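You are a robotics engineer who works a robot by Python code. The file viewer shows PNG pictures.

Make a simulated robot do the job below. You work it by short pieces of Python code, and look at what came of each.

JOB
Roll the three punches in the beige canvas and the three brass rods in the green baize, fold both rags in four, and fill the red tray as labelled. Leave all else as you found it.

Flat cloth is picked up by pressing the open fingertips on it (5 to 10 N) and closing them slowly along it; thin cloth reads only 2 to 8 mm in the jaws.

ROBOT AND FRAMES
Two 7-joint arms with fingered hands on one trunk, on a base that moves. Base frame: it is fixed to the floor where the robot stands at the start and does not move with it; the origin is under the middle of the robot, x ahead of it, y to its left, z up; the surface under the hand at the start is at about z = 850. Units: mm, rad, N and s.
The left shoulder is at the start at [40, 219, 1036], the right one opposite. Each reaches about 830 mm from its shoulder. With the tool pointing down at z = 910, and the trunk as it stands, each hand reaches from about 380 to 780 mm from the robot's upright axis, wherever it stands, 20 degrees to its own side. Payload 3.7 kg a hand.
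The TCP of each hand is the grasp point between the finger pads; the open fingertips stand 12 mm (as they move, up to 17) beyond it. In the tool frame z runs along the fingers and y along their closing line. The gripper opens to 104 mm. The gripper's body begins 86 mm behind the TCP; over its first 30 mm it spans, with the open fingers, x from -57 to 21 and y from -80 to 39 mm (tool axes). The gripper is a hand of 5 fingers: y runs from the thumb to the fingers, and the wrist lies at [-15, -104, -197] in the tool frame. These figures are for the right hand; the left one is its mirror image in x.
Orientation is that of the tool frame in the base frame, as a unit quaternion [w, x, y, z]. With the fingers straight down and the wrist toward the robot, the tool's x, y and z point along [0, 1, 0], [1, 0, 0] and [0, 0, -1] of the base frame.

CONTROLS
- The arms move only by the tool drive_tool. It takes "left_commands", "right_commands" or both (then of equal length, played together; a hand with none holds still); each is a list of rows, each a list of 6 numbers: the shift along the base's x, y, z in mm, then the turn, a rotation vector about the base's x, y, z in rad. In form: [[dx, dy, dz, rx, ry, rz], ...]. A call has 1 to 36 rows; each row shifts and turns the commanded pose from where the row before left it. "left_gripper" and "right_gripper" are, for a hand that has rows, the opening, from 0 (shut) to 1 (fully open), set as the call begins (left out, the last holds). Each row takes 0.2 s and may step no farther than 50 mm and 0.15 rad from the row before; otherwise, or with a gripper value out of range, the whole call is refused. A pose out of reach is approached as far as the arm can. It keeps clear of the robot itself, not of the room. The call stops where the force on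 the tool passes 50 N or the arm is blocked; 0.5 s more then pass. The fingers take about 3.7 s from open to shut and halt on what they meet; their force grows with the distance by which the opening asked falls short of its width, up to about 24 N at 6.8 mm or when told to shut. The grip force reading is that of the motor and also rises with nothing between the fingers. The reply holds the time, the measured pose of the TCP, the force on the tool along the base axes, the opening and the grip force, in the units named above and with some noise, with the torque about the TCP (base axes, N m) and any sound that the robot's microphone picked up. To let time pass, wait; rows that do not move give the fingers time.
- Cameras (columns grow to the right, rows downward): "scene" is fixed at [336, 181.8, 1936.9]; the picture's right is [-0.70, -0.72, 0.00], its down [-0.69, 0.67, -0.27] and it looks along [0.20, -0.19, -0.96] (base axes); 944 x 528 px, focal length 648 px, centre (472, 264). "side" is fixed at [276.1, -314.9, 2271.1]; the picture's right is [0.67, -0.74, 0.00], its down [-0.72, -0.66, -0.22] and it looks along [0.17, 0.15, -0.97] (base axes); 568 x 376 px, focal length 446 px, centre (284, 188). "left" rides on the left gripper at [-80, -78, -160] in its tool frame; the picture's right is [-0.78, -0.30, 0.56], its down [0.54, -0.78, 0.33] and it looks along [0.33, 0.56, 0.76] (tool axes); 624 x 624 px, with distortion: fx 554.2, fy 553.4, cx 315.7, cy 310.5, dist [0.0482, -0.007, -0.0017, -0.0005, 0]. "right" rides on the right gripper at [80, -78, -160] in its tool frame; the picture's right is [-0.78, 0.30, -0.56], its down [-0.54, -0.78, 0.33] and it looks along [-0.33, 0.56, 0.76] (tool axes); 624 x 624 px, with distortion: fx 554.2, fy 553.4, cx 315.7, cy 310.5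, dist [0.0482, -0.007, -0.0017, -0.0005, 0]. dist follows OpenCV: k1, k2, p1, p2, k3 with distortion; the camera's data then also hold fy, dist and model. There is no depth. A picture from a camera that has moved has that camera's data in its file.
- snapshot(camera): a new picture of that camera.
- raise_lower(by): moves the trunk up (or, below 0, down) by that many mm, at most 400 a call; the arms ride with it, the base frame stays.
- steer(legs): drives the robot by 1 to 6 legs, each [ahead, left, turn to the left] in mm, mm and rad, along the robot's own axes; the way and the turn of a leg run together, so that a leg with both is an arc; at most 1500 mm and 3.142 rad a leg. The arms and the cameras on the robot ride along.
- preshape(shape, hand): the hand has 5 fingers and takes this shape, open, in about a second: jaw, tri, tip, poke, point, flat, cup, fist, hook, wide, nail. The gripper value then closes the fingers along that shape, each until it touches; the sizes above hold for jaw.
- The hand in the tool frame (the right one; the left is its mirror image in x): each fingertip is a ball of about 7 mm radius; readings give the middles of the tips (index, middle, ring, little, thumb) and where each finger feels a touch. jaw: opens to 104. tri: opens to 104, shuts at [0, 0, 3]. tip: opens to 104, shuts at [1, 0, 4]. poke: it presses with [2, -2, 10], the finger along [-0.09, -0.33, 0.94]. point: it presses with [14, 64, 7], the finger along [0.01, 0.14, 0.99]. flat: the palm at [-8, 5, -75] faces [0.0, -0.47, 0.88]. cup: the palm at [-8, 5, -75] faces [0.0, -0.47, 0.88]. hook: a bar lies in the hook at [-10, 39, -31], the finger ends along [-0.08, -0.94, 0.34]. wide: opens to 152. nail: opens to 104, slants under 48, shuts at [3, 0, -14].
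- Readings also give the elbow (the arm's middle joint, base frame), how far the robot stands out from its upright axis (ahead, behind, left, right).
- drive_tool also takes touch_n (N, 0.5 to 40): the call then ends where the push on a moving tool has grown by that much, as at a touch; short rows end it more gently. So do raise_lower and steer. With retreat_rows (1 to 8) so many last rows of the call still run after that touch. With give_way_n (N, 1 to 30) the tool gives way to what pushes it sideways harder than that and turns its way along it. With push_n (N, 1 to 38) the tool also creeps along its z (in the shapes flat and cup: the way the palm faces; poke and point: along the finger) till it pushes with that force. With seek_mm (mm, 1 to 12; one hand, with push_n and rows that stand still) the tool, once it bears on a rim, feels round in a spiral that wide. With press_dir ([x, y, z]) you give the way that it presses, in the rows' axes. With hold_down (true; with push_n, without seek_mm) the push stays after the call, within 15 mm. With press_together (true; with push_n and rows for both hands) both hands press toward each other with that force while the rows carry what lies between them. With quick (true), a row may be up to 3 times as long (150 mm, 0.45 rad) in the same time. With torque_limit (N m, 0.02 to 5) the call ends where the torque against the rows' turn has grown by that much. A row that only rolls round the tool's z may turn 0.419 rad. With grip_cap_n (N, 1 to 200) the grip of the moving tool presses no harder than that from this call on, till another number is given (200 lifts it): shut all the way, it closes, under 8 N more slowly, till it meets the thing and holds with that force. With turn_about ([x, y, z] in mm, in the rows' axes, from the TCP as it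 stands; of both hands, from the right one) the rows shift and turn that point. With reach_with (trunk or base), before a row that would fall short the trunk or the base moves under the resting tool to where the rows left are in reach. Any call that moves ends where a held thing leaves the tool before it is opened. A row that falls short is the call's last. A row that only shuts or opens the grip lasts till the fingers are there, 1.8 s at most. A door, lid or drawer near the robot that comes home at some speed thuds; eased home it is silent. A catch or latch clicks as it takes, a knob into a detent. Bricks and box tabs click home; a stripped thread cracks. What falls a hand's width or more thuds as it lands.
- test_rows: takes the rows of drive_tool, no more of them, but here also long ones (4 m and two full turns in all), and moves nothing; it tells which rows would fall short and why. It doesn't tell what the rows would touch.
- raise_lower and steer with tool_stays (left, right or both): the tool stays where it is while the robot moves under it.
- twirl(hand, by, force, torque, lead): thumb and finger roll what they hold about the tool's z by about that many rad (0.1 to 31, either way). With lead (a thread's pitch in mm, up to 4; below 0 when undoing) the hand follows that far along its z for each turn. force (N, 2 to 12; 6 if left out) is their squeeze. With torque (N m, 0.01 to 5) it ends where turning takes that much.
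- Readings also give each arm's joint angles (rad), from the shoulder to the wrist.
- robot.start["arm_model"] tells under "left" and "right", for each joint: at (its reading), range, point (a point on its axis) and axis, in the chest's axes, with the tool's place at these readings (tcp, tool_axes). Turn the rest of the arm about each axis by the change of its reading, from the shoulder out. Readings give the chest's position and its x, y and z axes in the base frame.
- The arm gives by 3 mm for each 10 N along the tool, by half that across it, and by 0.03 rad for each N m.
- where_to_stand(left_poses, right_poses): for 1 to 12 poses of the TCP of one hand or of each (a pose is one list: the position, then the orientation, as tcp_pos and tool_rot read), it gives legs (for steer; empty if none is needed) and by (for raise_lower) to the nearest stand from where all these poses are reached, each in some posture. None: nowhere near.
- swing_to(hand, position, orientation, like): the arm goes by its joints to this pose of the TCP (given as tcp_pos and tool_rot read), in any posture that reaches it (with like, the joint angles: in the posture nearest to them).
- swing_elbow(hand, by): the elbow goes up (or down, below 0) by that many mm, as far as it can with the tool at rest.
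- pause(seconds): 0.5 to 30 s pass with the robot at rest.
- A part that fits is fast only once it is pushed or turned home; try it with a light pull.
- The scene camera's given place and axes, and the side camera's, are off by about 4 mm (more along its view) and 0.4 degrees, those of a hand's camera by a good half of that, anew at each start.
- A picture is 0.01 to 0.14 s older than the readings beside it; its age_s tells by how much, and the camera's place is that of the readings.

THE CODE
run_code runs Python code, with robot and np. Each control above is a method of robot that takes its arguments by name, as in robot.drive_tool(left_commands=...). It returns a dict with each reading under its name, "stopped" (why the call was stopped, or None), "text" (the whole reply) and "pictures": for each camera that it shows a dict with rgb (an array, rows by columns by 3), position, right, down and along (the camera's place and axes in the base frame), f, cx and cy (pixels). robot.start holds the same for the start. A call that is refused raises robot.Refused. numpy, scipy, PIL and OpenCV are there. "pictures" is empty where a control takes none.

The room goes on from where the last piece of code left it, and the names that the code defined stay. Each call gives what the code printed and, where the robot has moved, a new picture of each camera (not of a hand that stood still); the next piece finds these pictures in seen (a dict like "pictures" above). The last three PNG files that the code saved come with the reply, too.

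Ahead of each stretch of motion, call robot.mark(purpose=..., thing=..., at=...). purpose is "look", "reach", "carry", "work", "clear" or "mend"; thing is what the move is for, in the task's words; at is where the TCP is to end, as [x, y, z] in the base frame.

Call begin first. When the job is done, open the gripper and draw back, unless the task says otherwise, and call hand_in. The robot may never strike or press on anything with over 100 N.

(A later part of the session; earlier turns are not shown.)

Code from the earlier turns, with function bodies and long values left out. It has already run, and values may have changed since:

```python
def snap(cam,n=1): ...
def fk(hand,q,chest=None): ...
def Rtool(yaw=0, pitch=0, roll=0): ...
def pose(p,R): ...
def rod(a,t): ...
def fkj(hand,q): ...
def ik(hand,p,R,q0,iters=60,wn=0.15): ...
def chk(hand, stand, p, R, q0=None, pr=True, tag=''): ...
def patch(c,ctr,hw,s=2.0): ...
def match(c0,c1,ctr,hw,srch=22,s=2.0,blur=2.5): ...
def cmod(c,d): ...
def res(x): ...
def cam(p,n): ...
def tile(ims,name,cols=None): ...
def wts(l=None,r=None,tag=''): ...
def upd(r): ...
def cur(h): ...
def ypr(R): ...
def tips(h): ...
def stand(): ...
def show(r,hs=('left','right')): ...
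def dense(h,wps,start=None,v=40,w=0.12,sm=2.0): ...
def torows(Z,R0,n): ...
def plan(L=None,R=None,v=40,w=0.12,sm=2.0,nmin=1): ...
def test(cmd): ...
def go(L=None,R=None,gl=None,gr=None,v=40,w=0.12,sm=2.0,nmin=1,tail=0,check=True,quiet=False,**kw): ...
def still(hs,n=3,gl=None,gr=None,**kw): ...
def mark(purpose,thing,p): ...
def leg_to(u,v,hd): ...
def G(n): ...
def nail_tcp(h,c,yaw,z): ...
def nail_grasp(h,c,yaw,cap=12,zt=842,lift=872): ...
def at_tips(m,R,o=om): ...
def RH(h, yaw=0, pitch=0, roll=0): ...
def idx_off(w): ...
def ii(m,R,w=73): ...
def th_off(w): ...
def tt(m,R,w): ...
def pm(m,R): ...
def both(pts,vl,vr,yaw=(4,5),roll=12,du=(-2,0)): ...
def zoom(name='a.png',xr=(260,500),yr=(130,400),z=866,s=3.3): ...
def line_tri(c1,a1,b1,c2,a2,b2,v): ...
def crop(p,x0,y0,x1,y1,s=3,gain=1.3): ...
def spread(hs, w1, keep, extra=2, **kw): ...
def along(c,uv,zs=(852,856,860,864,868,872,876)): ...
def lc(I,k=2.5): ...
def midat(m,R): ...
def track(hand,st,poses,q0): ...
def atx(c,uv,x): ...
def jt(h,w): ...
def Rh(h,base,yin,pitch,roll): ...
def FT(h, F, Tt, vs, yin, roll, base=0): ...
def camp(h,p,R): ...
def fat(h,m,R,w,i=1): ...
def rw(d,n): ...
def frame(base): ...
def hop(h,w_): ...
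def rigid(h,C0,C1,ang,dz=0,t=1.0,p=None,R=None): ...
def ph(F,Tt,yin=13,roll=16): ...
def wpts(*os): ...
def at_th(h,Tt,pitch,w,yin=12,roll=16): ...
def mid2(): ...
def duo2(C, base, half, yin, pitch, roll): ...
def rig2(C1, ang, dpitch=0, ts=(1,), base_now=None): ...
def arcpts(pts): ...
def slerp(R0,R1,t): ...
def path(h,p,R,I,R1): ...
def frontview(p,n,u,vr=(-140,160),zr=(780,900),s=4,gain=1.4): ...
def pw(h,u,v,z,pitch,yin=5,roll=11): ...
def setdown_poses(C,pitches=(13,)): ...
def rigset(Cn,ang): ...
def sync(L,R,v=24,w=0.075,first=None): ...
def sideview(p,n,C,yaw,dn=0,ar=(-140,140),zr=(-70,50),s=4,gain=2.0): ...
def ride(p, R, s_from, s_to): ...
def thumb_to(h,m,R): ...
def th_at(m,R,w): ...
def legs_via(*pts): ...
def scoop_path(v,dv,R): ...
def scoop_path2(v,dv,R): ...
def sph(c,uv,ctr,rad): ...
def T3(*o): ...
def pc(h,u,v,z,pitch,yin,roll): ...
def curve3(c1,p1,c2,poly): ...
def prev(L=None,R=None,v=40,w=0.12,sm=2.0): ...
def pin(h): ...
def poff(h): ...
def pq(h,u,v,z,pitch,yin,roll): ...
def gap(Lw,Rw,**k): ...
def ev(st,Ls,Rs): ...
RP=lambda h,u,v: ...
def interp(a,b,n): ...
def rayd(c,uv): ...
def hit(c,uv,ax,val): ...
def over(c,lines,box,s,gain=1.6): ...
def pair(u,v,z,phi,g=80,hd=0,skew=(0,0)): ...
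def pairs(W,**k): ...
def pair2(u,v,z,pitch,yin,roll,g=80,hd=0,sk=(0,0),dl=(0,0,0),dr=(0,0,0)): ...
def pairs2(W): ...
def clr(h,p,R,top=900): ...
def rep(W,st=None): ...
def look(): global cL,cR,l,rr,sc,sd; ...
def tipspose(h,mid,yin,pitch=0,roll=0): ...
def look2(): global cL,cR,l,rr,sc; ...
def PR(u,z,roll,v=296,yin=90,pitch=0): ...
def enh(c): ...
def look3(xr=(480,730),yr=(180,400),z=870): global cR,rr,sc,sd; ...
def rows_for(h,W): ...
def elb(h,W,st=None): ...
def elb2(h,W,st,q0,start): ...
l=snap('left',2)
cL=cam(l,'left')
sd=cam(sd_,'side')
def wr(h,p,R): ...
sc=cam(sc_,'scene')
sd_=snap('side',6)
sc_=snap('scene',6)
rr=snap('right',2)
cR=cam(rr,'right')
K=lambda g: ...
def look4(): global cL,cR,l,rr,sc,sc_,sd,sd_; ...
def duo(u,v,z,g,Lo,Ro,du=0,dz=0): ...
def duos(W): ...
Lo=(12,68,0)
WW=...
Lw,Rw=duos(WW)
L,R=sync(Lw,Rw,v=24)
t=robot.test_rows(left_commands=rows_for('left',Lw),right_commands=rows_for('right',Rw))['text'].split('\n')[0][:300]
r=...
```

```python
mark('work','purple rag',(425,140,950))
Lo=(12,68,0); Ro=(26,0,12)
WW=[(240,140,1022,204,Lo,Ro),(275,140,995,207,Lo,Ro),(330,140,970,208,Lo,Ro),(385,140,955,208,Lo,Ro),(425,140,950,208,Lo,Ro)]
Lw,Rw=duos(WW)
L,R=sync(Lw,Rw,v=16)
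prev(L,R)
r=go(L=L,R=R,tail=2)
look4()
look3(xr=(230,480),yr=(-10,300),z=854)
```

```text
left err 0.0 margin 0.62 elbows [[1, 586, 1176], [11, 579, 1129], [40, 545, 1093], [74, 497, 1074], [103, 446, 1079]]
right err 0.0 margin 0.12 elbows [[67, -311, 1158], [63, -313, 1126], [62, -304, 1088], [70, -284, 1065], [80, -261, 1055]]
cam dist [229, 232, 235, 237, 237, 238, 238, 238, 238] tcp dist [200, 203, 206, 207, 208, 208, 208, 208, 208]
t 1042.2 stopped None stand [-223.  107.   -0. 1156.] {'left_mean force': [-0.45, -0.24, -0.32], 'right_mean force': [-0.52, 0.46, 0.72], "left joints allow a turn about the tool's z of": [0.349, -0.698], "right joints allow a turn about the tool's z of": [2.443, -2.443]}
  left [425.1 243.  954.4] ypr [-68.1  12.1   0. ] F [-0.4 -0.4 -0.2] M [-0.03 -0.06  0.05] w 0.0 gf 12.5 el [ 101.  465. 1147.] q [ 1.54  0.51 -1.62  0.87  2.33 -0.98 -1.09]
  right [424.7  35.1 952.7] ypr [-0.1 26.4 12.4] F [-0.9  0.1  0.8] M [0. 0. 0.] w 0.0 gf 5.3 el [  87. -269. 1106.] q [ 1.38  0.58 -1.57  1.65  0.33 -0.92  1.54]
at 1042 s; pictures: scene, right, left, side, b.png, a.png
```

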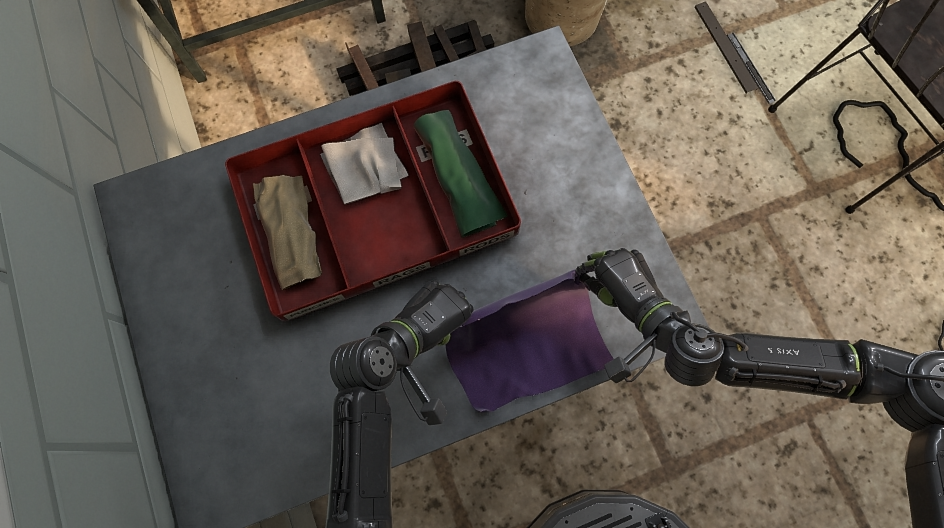

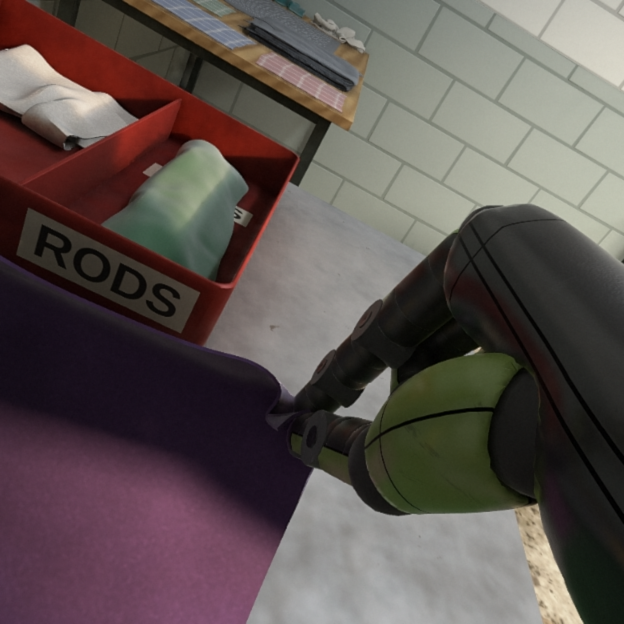

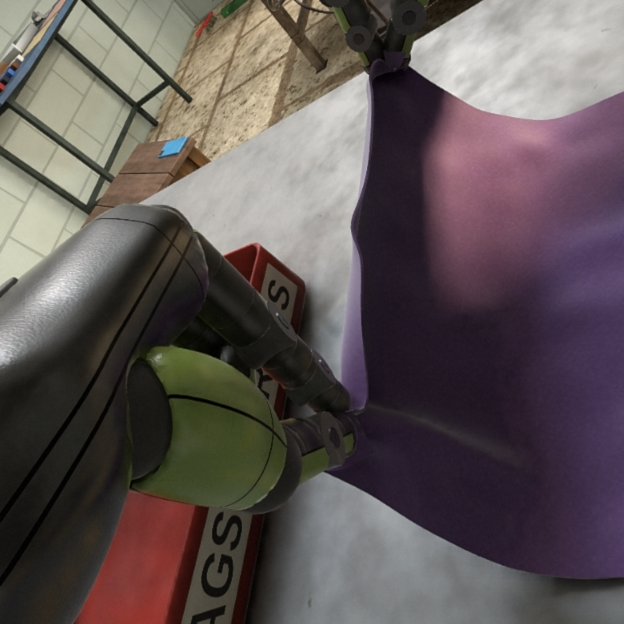

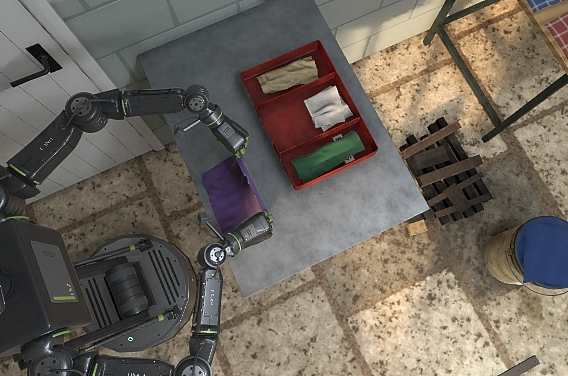

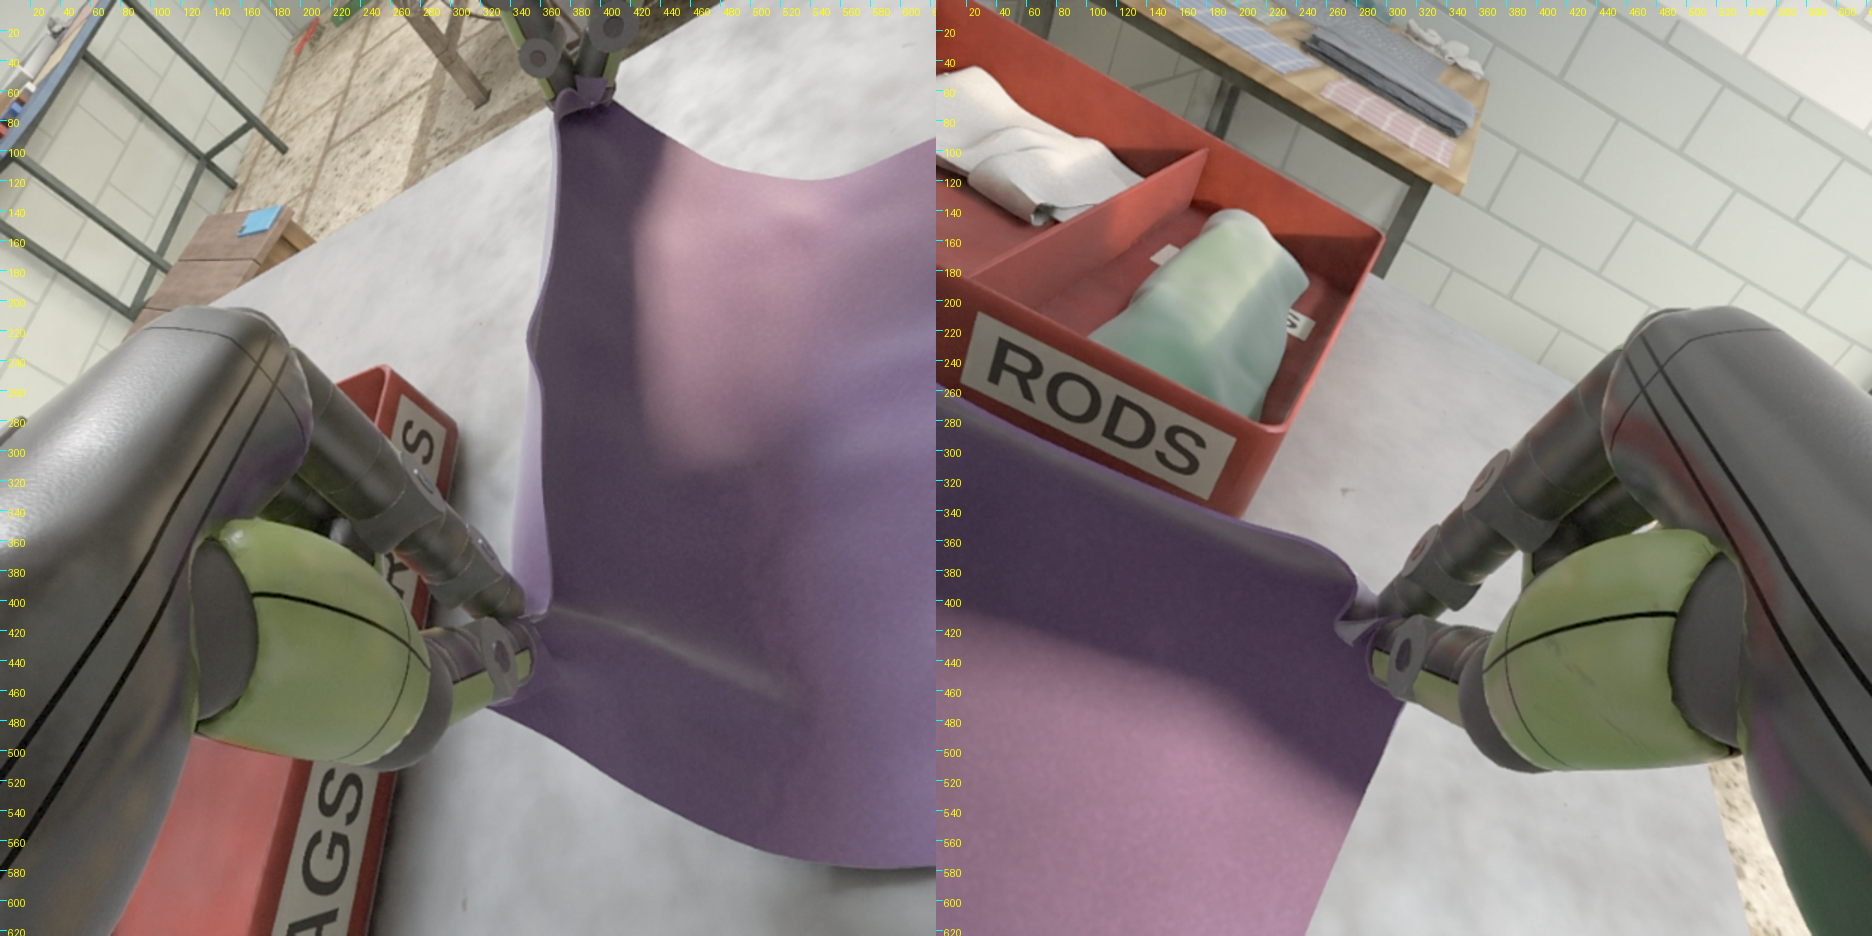

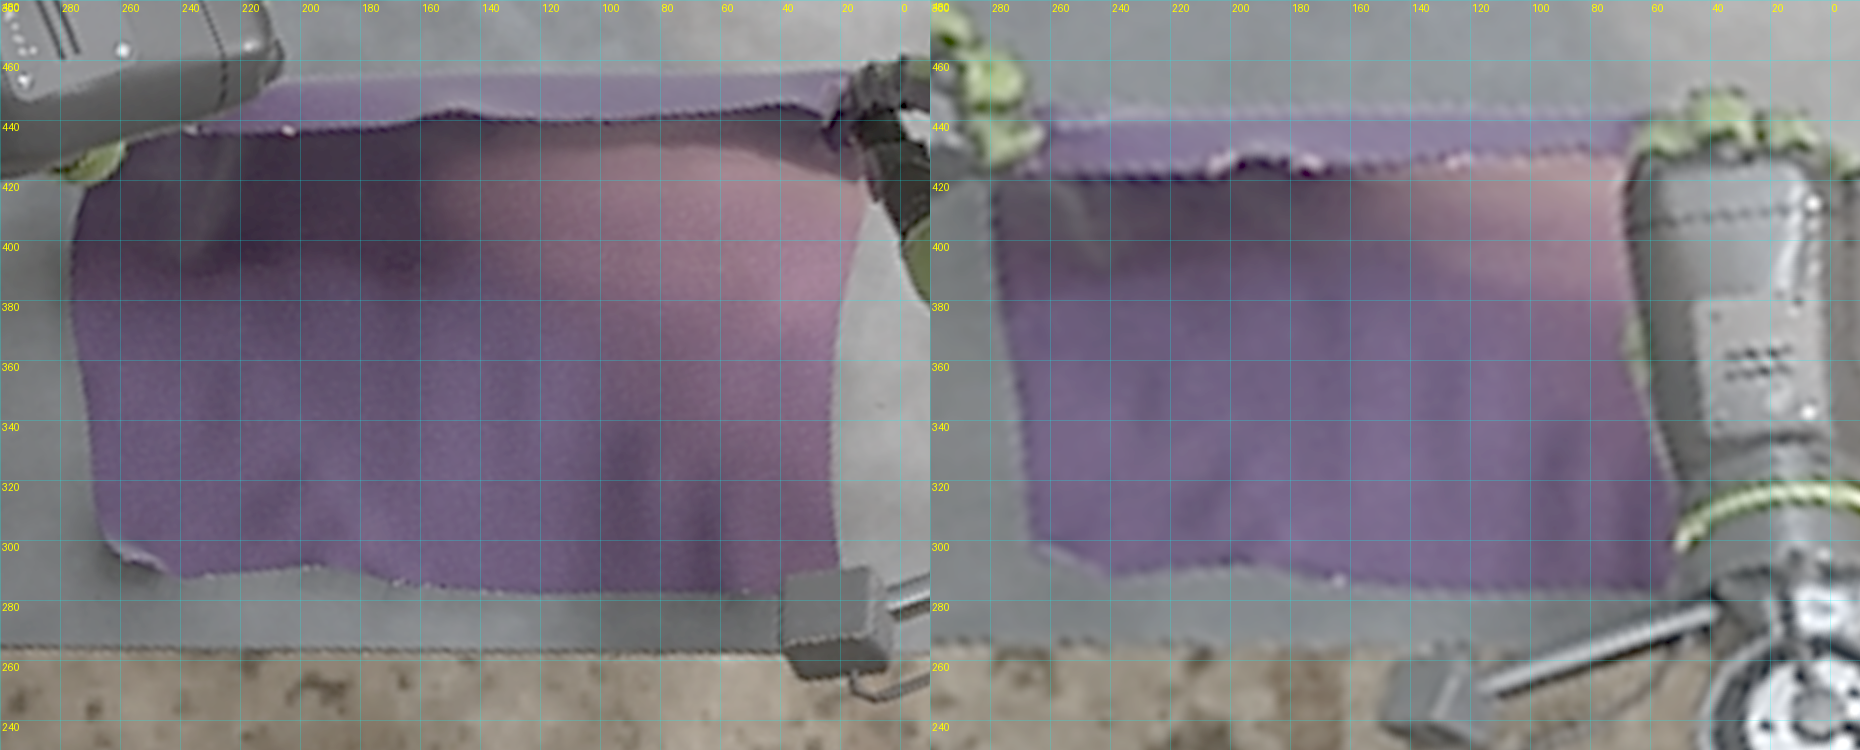

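```python
mark('work','purple rag',(305,137,872))
WW=[(405,139,948,208,(10,70,0),(28,0,12)),(376,138,936,208,(8,73,0),(32,0,12)),(347,137.5,915,208,(6,76,0),(35,0,12),-1),(324,137,893,208,(4,79,0),(38,0,12),-2),(310,137,878,208,(3,80,0),(40,0,12),-3)]
Lw,Rw=duos(WW)
L,R=sync(Lw,Rw,v=13)
prev(L,R)
r=go(L=L,R=R,tail=2)
print(tips('right'))
look4()
look3(xr=(230,480),yr=(-10,300),z=854)
```

```text
left err 0.0 margin 0.77 elbows [[103, 460, 1107], [93, 469, 1082], [78, 486, 1064], [65, 498, 1051], [55, 507, 1043]]
right err 0.0 margin 0.51 elbows [[87, -267, 1087], [69, -278, 1054], [41, -287, 1013], [8, -290, 974], [-22, -287, 945]]
cam dist [239, 239, 240, 244, 247, 250, 253, 255, 256] tcp dist [207, 208, 208, 208, 208, 207, 207, 207, 207]
t 1045.3 stopped None stand [-223.  107.   -0. 1157.] {'left_mean force': [-0.29, -0.26, -0.22], 'right_mean force': [-0.36, 0.26, 0.8], "left joints allow a turn about the tool's z of": [2.094, -0.524], "right joints allow a turn about the tool's z of": [1.92, -5.76]}
  left [308.3 240.1 882.2] ypr [-79.7   3.   -0.3] F [-0.  -0.4  0. ] M [-0.02  0.    0.  ] w 0.0 gf 11.9 el [  67.  520. 1142.] q [ 1.52  0.71 -1.77  1.4   2.16 -0.87 -0.98]
  right [310.4  31.1 881.4] ypr [ 0.1 39.7 12. ] F [-0.5  0.1  0.8] M [-0.    0.06  0.05] w 0.0 gf 6.1 el [  35. -302. 1028.] q [ 1.04  0.71 -1.65  2.01 -0.39 -1.18  1.86]
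[[315.22679621  34.00440675 881.32822163]
 [273.31225555  10.36697448 922.37043255]
 [269.93807811  -6.54421197 923.50915965]
 [266.95939461 -19.30719071 924.00293919]
 [306.91658074  31.24898788 875.53443309]]
at 1045 s; pictures: scene, right, left, side, b.png, a.png
```

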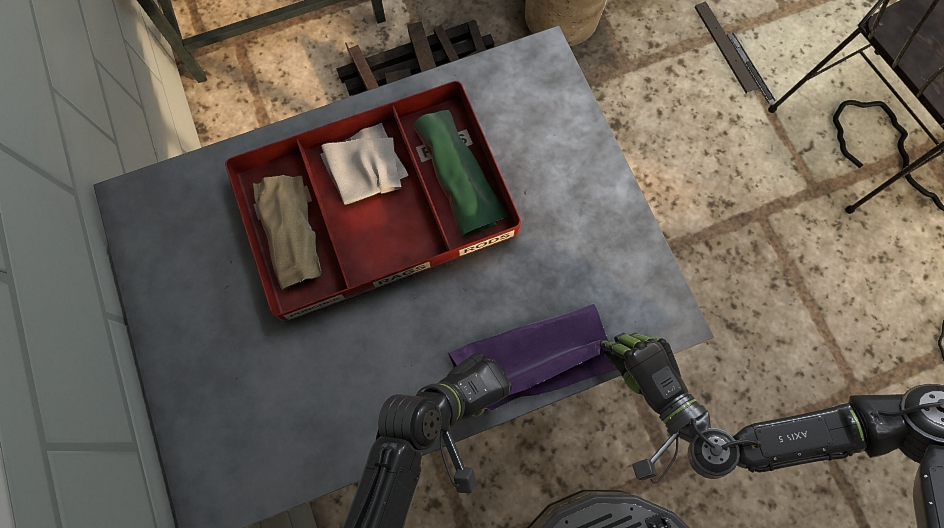

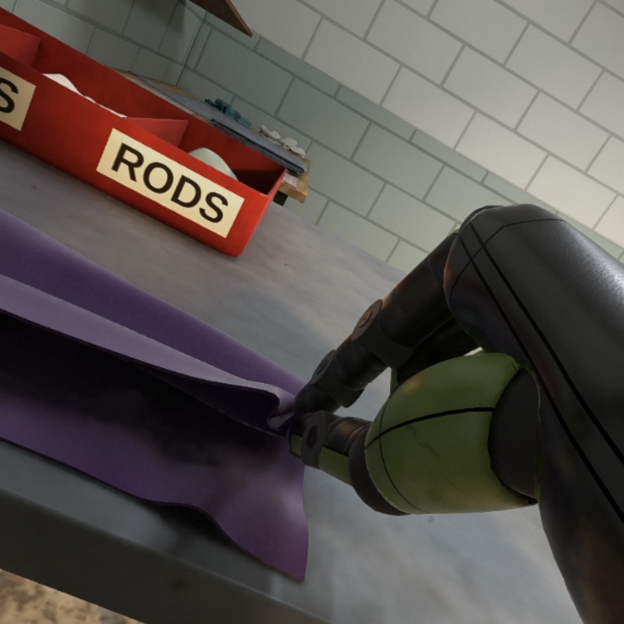

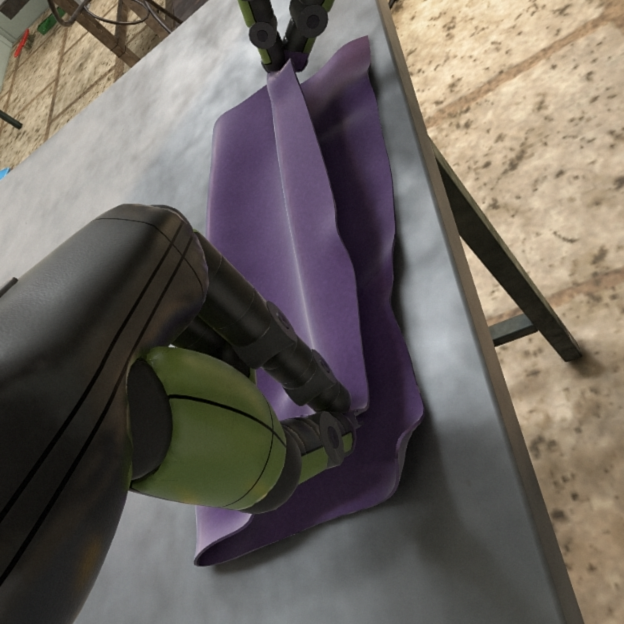

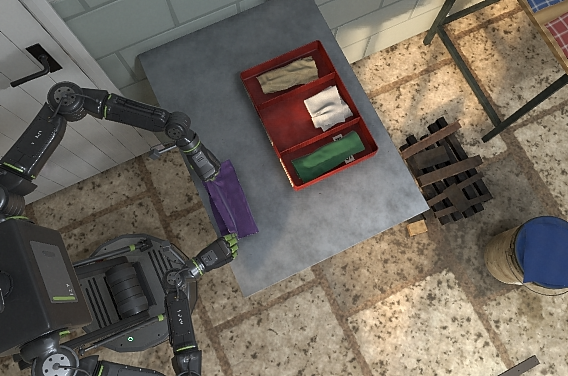

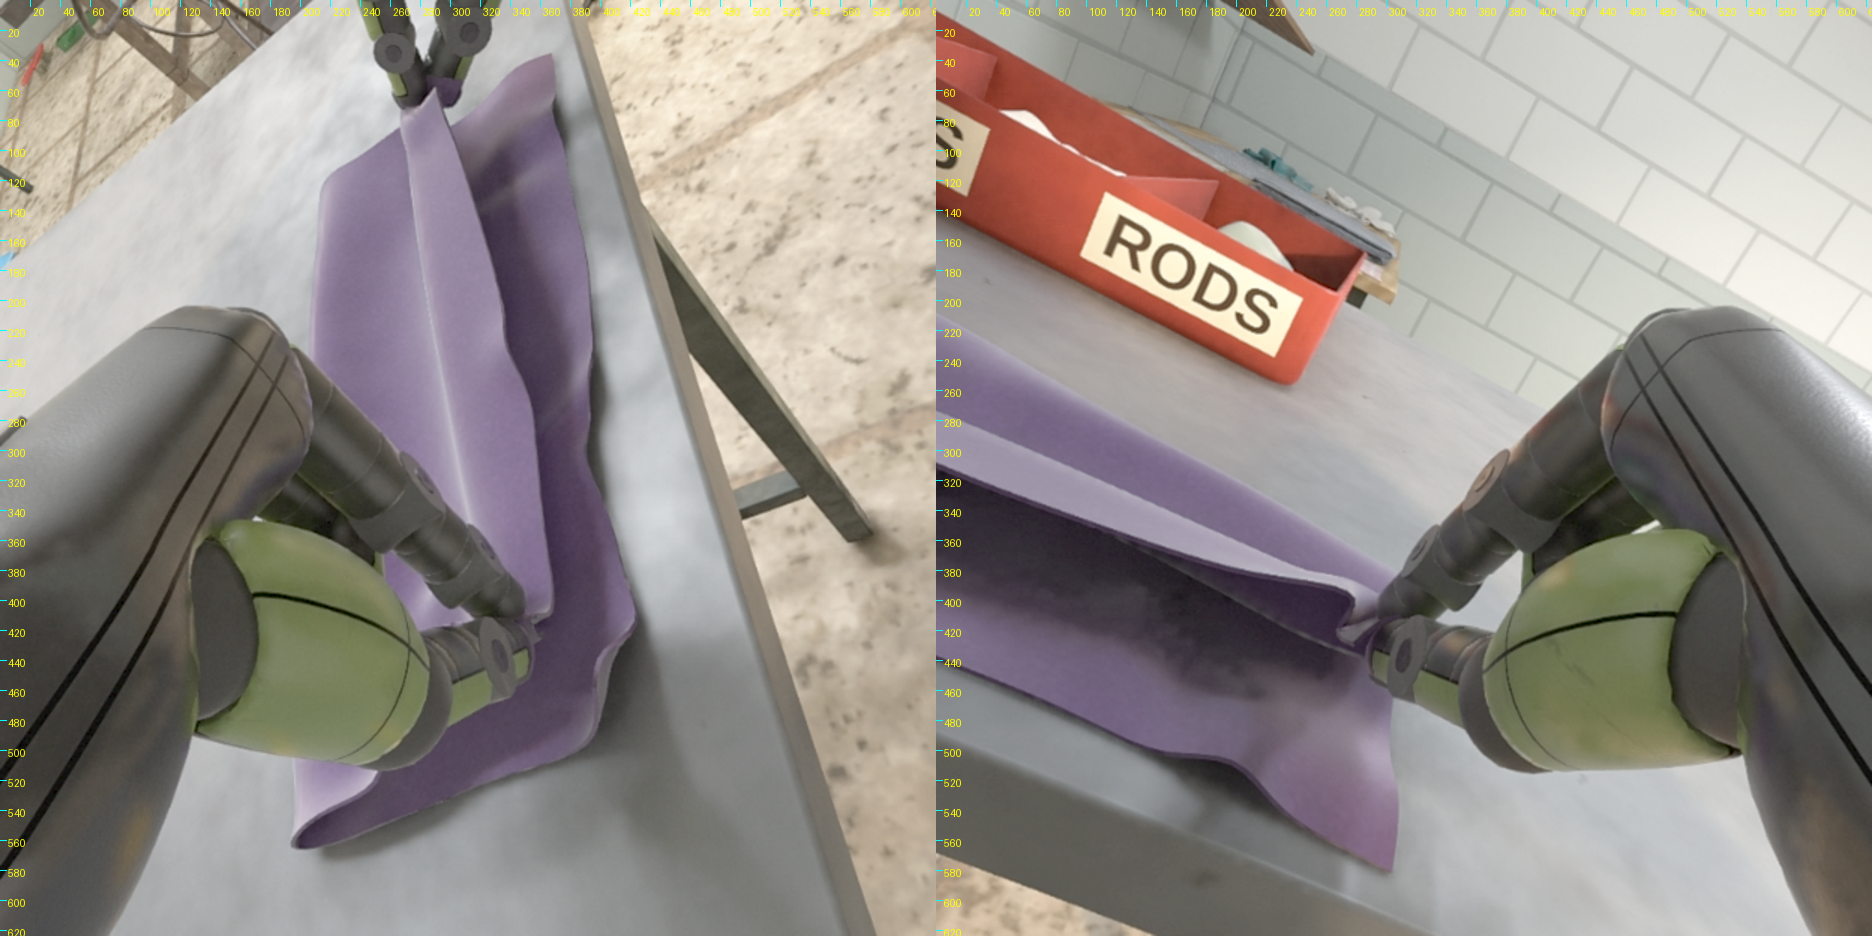

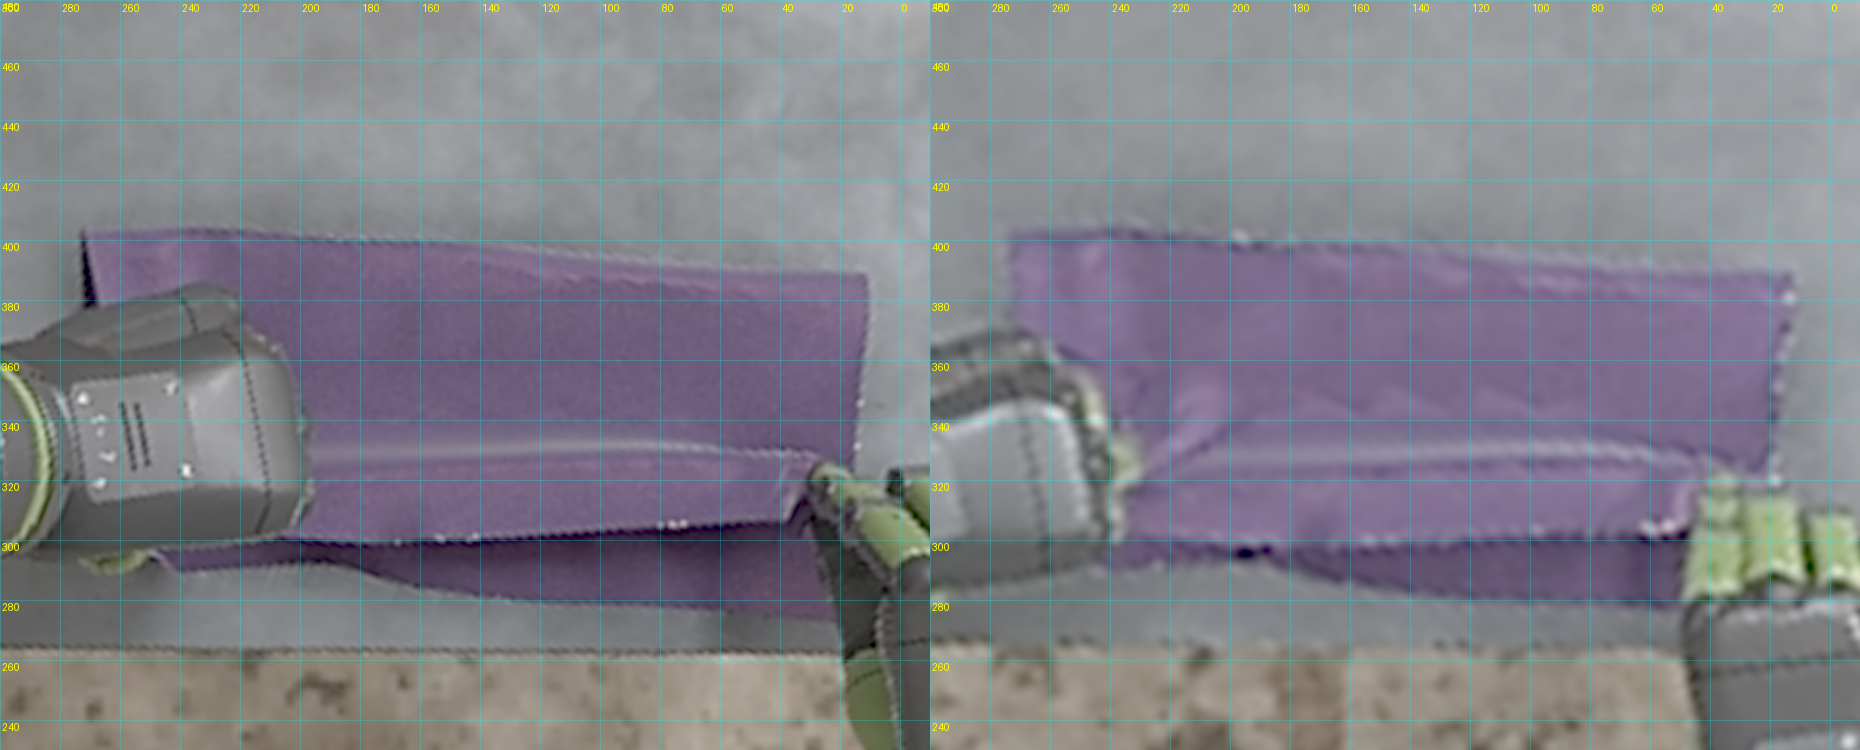

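```python
Lw=[pq('left',302,241,863,2,82,0)]; Rw=[pq('right',300,31,866,40,0,12)]
r=go(L=Lw,R=Rw,v=8,tail=1)
print(tips('left')[[0,4]],tips('right')[[0,4]])
l=snap('left',2); rr=snap('right',2); I1=crop(l,150,0,500,624,1.45,1.9); I2=crop(rr,0,250,400,624,1.45,1.9)
mark('clear','purple rag',(302,241,863))
r=upd(robot.drive_tool(left_commands=[[0.]*6]*3,right_commands=[[0.]*6]*3,left_gripper=26/104,right_gripper=16/104)); show(r)
l=snap('left',2); rr=snap('right',2)
tile([I1,crop(l,150,0,500,624,1.45,1.9),crop(rr,0,250,400,624,1.45,1.9)],'b.png',3)
look3(xr=(230,480),yr=(-10,300),z=854)
```

```text
t 1046.4 stopped None stand [-223.  107.   -0. 1156.] {"left joints allow a turn about the tool's z of": [2.094, -0.524], "right joints allow a turn about the tool's z of": [1.92, -5.76]}
  left [303.3 238.5 867.1] ypr [-82.1   2.2   0. ] F [-0.  -0.2  0.3] M [-0.05  0.01  0.01] w 0.0 gf 11.9 el [  69.  516. 1138.] q [ 1.52  0.7  -1.79  1.39  2.17 -0.86 -1.03]
  right [298.9  29.5 868.6] ypr [-0.  40.1 11.6] F [-0.4  0.5  0.8] M [-0.03  0.06  0.  ] w 0.0 gf 5.3 el [  30. -302. 1019.] q [ 1.    0.71 -1.66  2.02 -0.45 -1.21  1.87]
[[301.67121566 234.82254131 862.22432624]
 [303.74650211 245.98163886 863.71688379]] [[303.78293066  32.42186454 868.54660685]
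 [295.49196223  29.69803705 862.71046033]]
t 1048.1 stopped None stand [-223.  107.   -0. 1156.] {'left_mean force': [-0.03, 0.15, -0.08], 'right_mean force': [0.01, 0.15, 2.21], "left joints allow a turn about the tool's z of": [2.094, -0.524], "right joints allow a turn about the tool's z of": [1.92, -5.76]}
  left [303.2 238.6 867. ] ypr [-81.9   2.2   0. ] F [-0.2  0.5 -0.3] M [-0.07 -0.02  0.02] w 25.9 gf 0.1 el [  69.  516. 1138.] q [ 1.52  0.7  -1.79  1.39  2.17 -0.86 -1.03]
  right [299.   29.1 869.6] ypr [-0.2 40.2 11.7] F [0.1 0.1 3.7] M [-0.04  0.09 -0.02] w 17.1 gf 0.1 el [  30. -302. 1019.] q [ 1.    0.71 -1.66  2.02 -0.45 -1.21  1.87]
at 1048 s; pictures: scene, right, left, side, b.png, a.png
```

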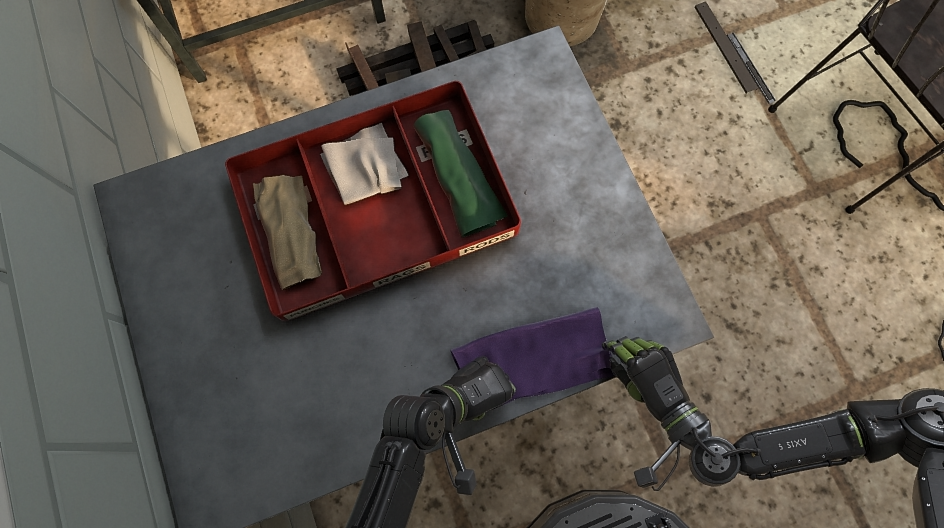

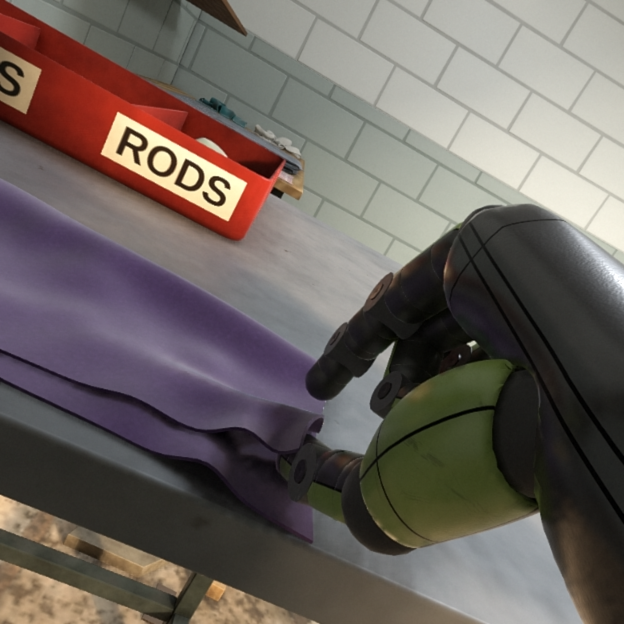

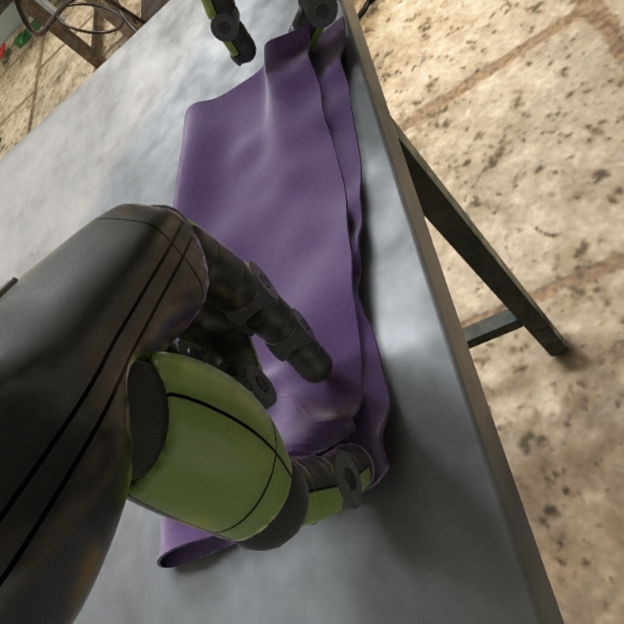

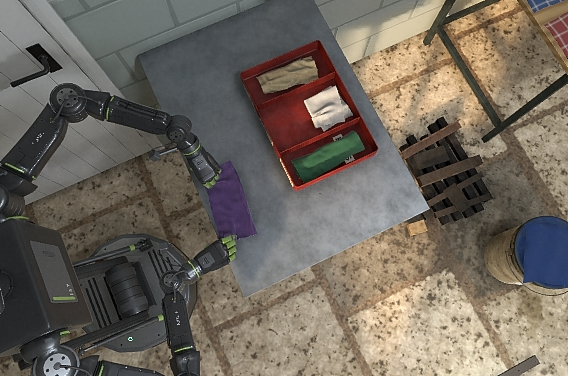

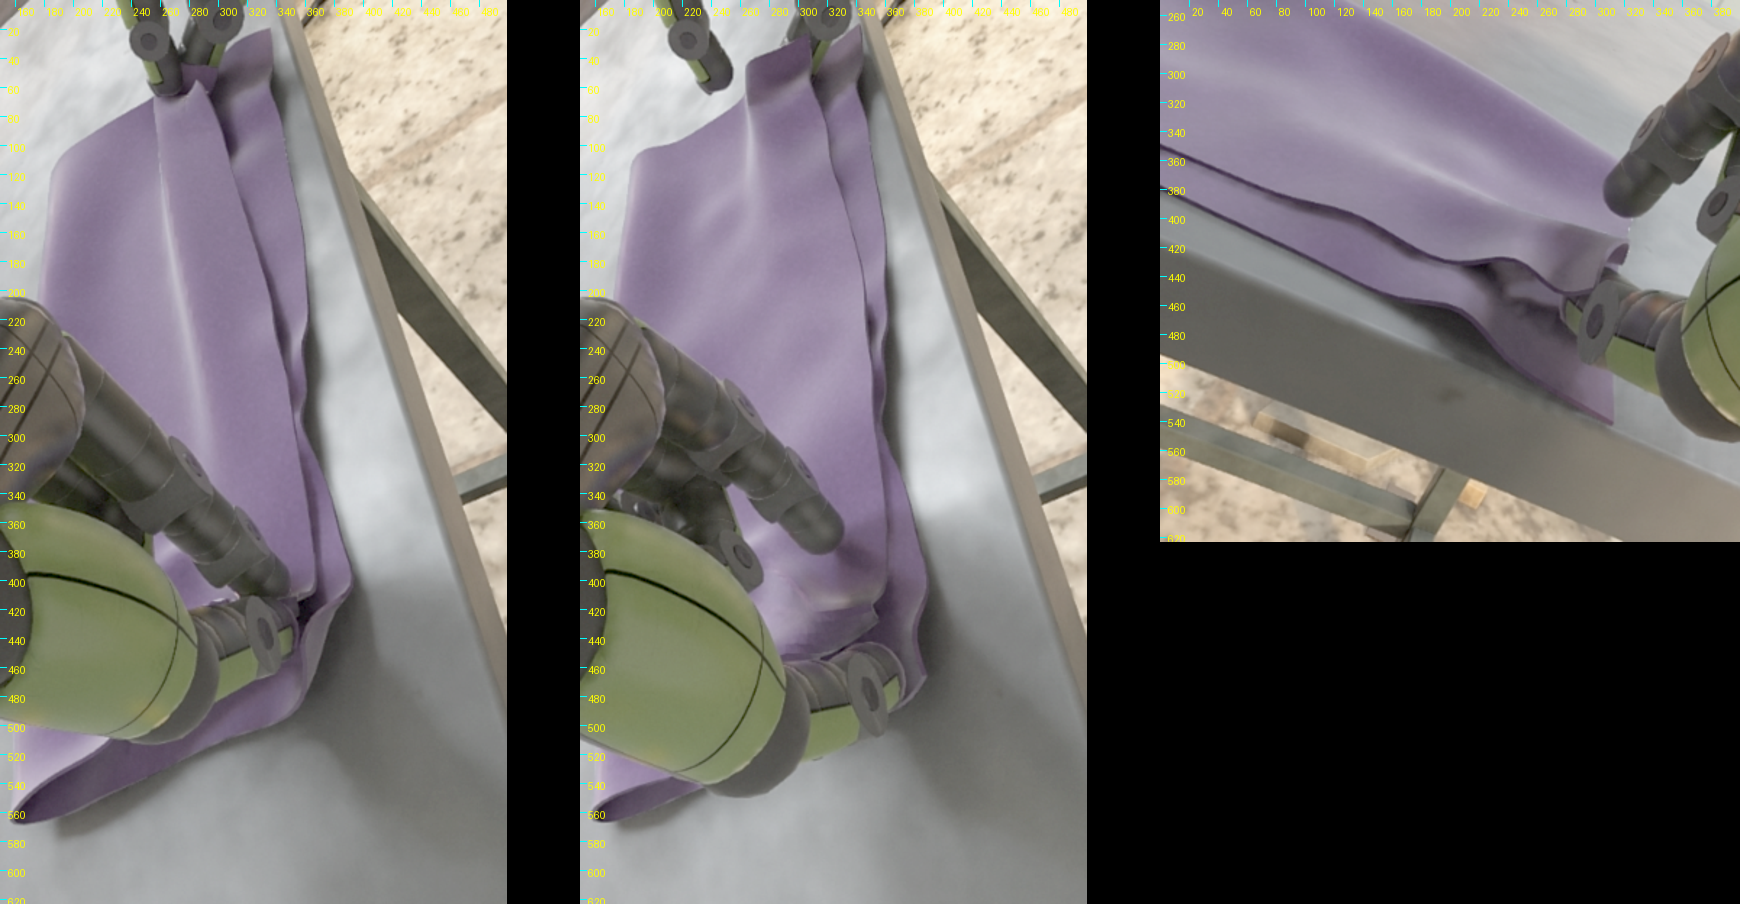

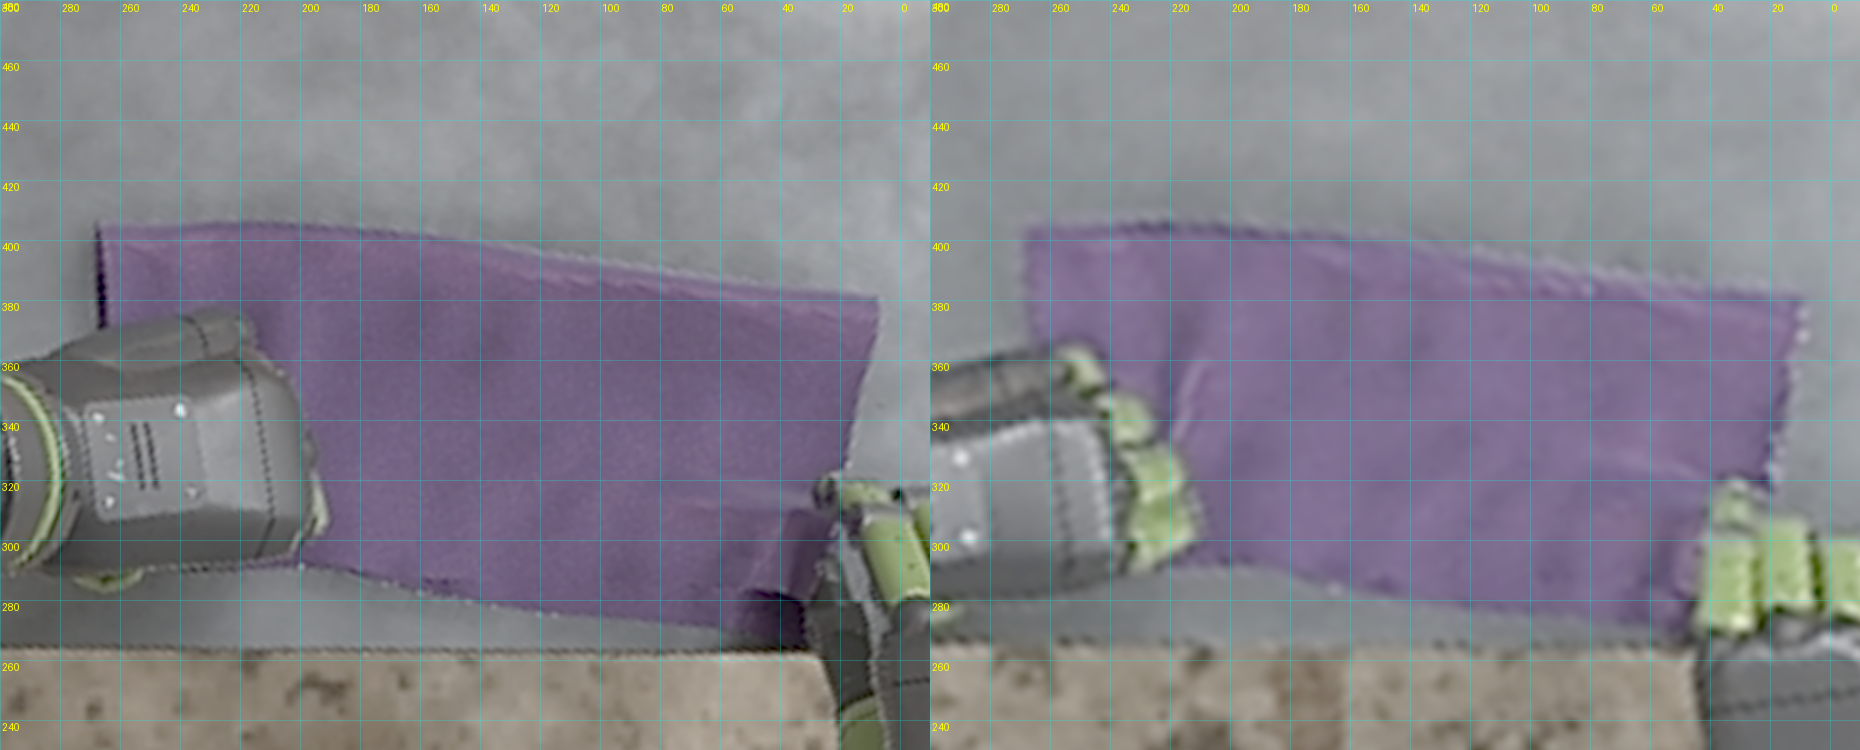

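```python
pR,RR=cur('right'); pL,RL=cur('left')
mark('clear','purple rag',(285,-60,930))
Rw=[(pR+[0,-3,3],RR,-1),(pR+[-2,-22,5],RR,-1.5),(pR+[-10,-50,25],RR,-1.5),(pR+[-20,-95,70],RH('right',10,45,11),-2.5)]
Lw=[(pL+[0,2,3],RL,-1),(pL+[0,5,16],RL,-1.5),(pL+[8,-12,40],RL,-1.5),tipspose('left',(335,180,900),88,1.5,0)+(-2.5,)]
r=go(L=Lw,R=Rw,sm=1.2)
look4()
look3(xr=(230,480),yr=(-10,300),z=854)
```

```text
t 1050.8 stopped None stand [-223.  107.   -0. 1155.] {"left joints allow a turn about the tool's z of": [0.698, -0.698], "right joints allow a turn about the tool's z of": [2.094, -0.698]}
  left [335.6 180.7 901.9] ypr [-88.3   1.3   0.1] F [-0.   0.3 -0.2] M [-0.05  0.01  0.01] w 25.9 gf 0.0 el [ 106.  455. 1148.] q [ 1.56  0.47 -1.75  1.15  2.23 -1.01 -1.1 ]
  right [279.5 -66.  938.4] ypr [10.2 44.8 11.2] F [-0.6 -0.2  0.7] M [-0.04  0.04 -0.01] w 15.7 gf 0.1 el [ -60. -396. 1090.] q [ 1.09  1.18 -1.62  2.21 -0.56 -0.77  1.97]
at 1051 s; pictures: scene, right, left, side, b.png, a.png
```

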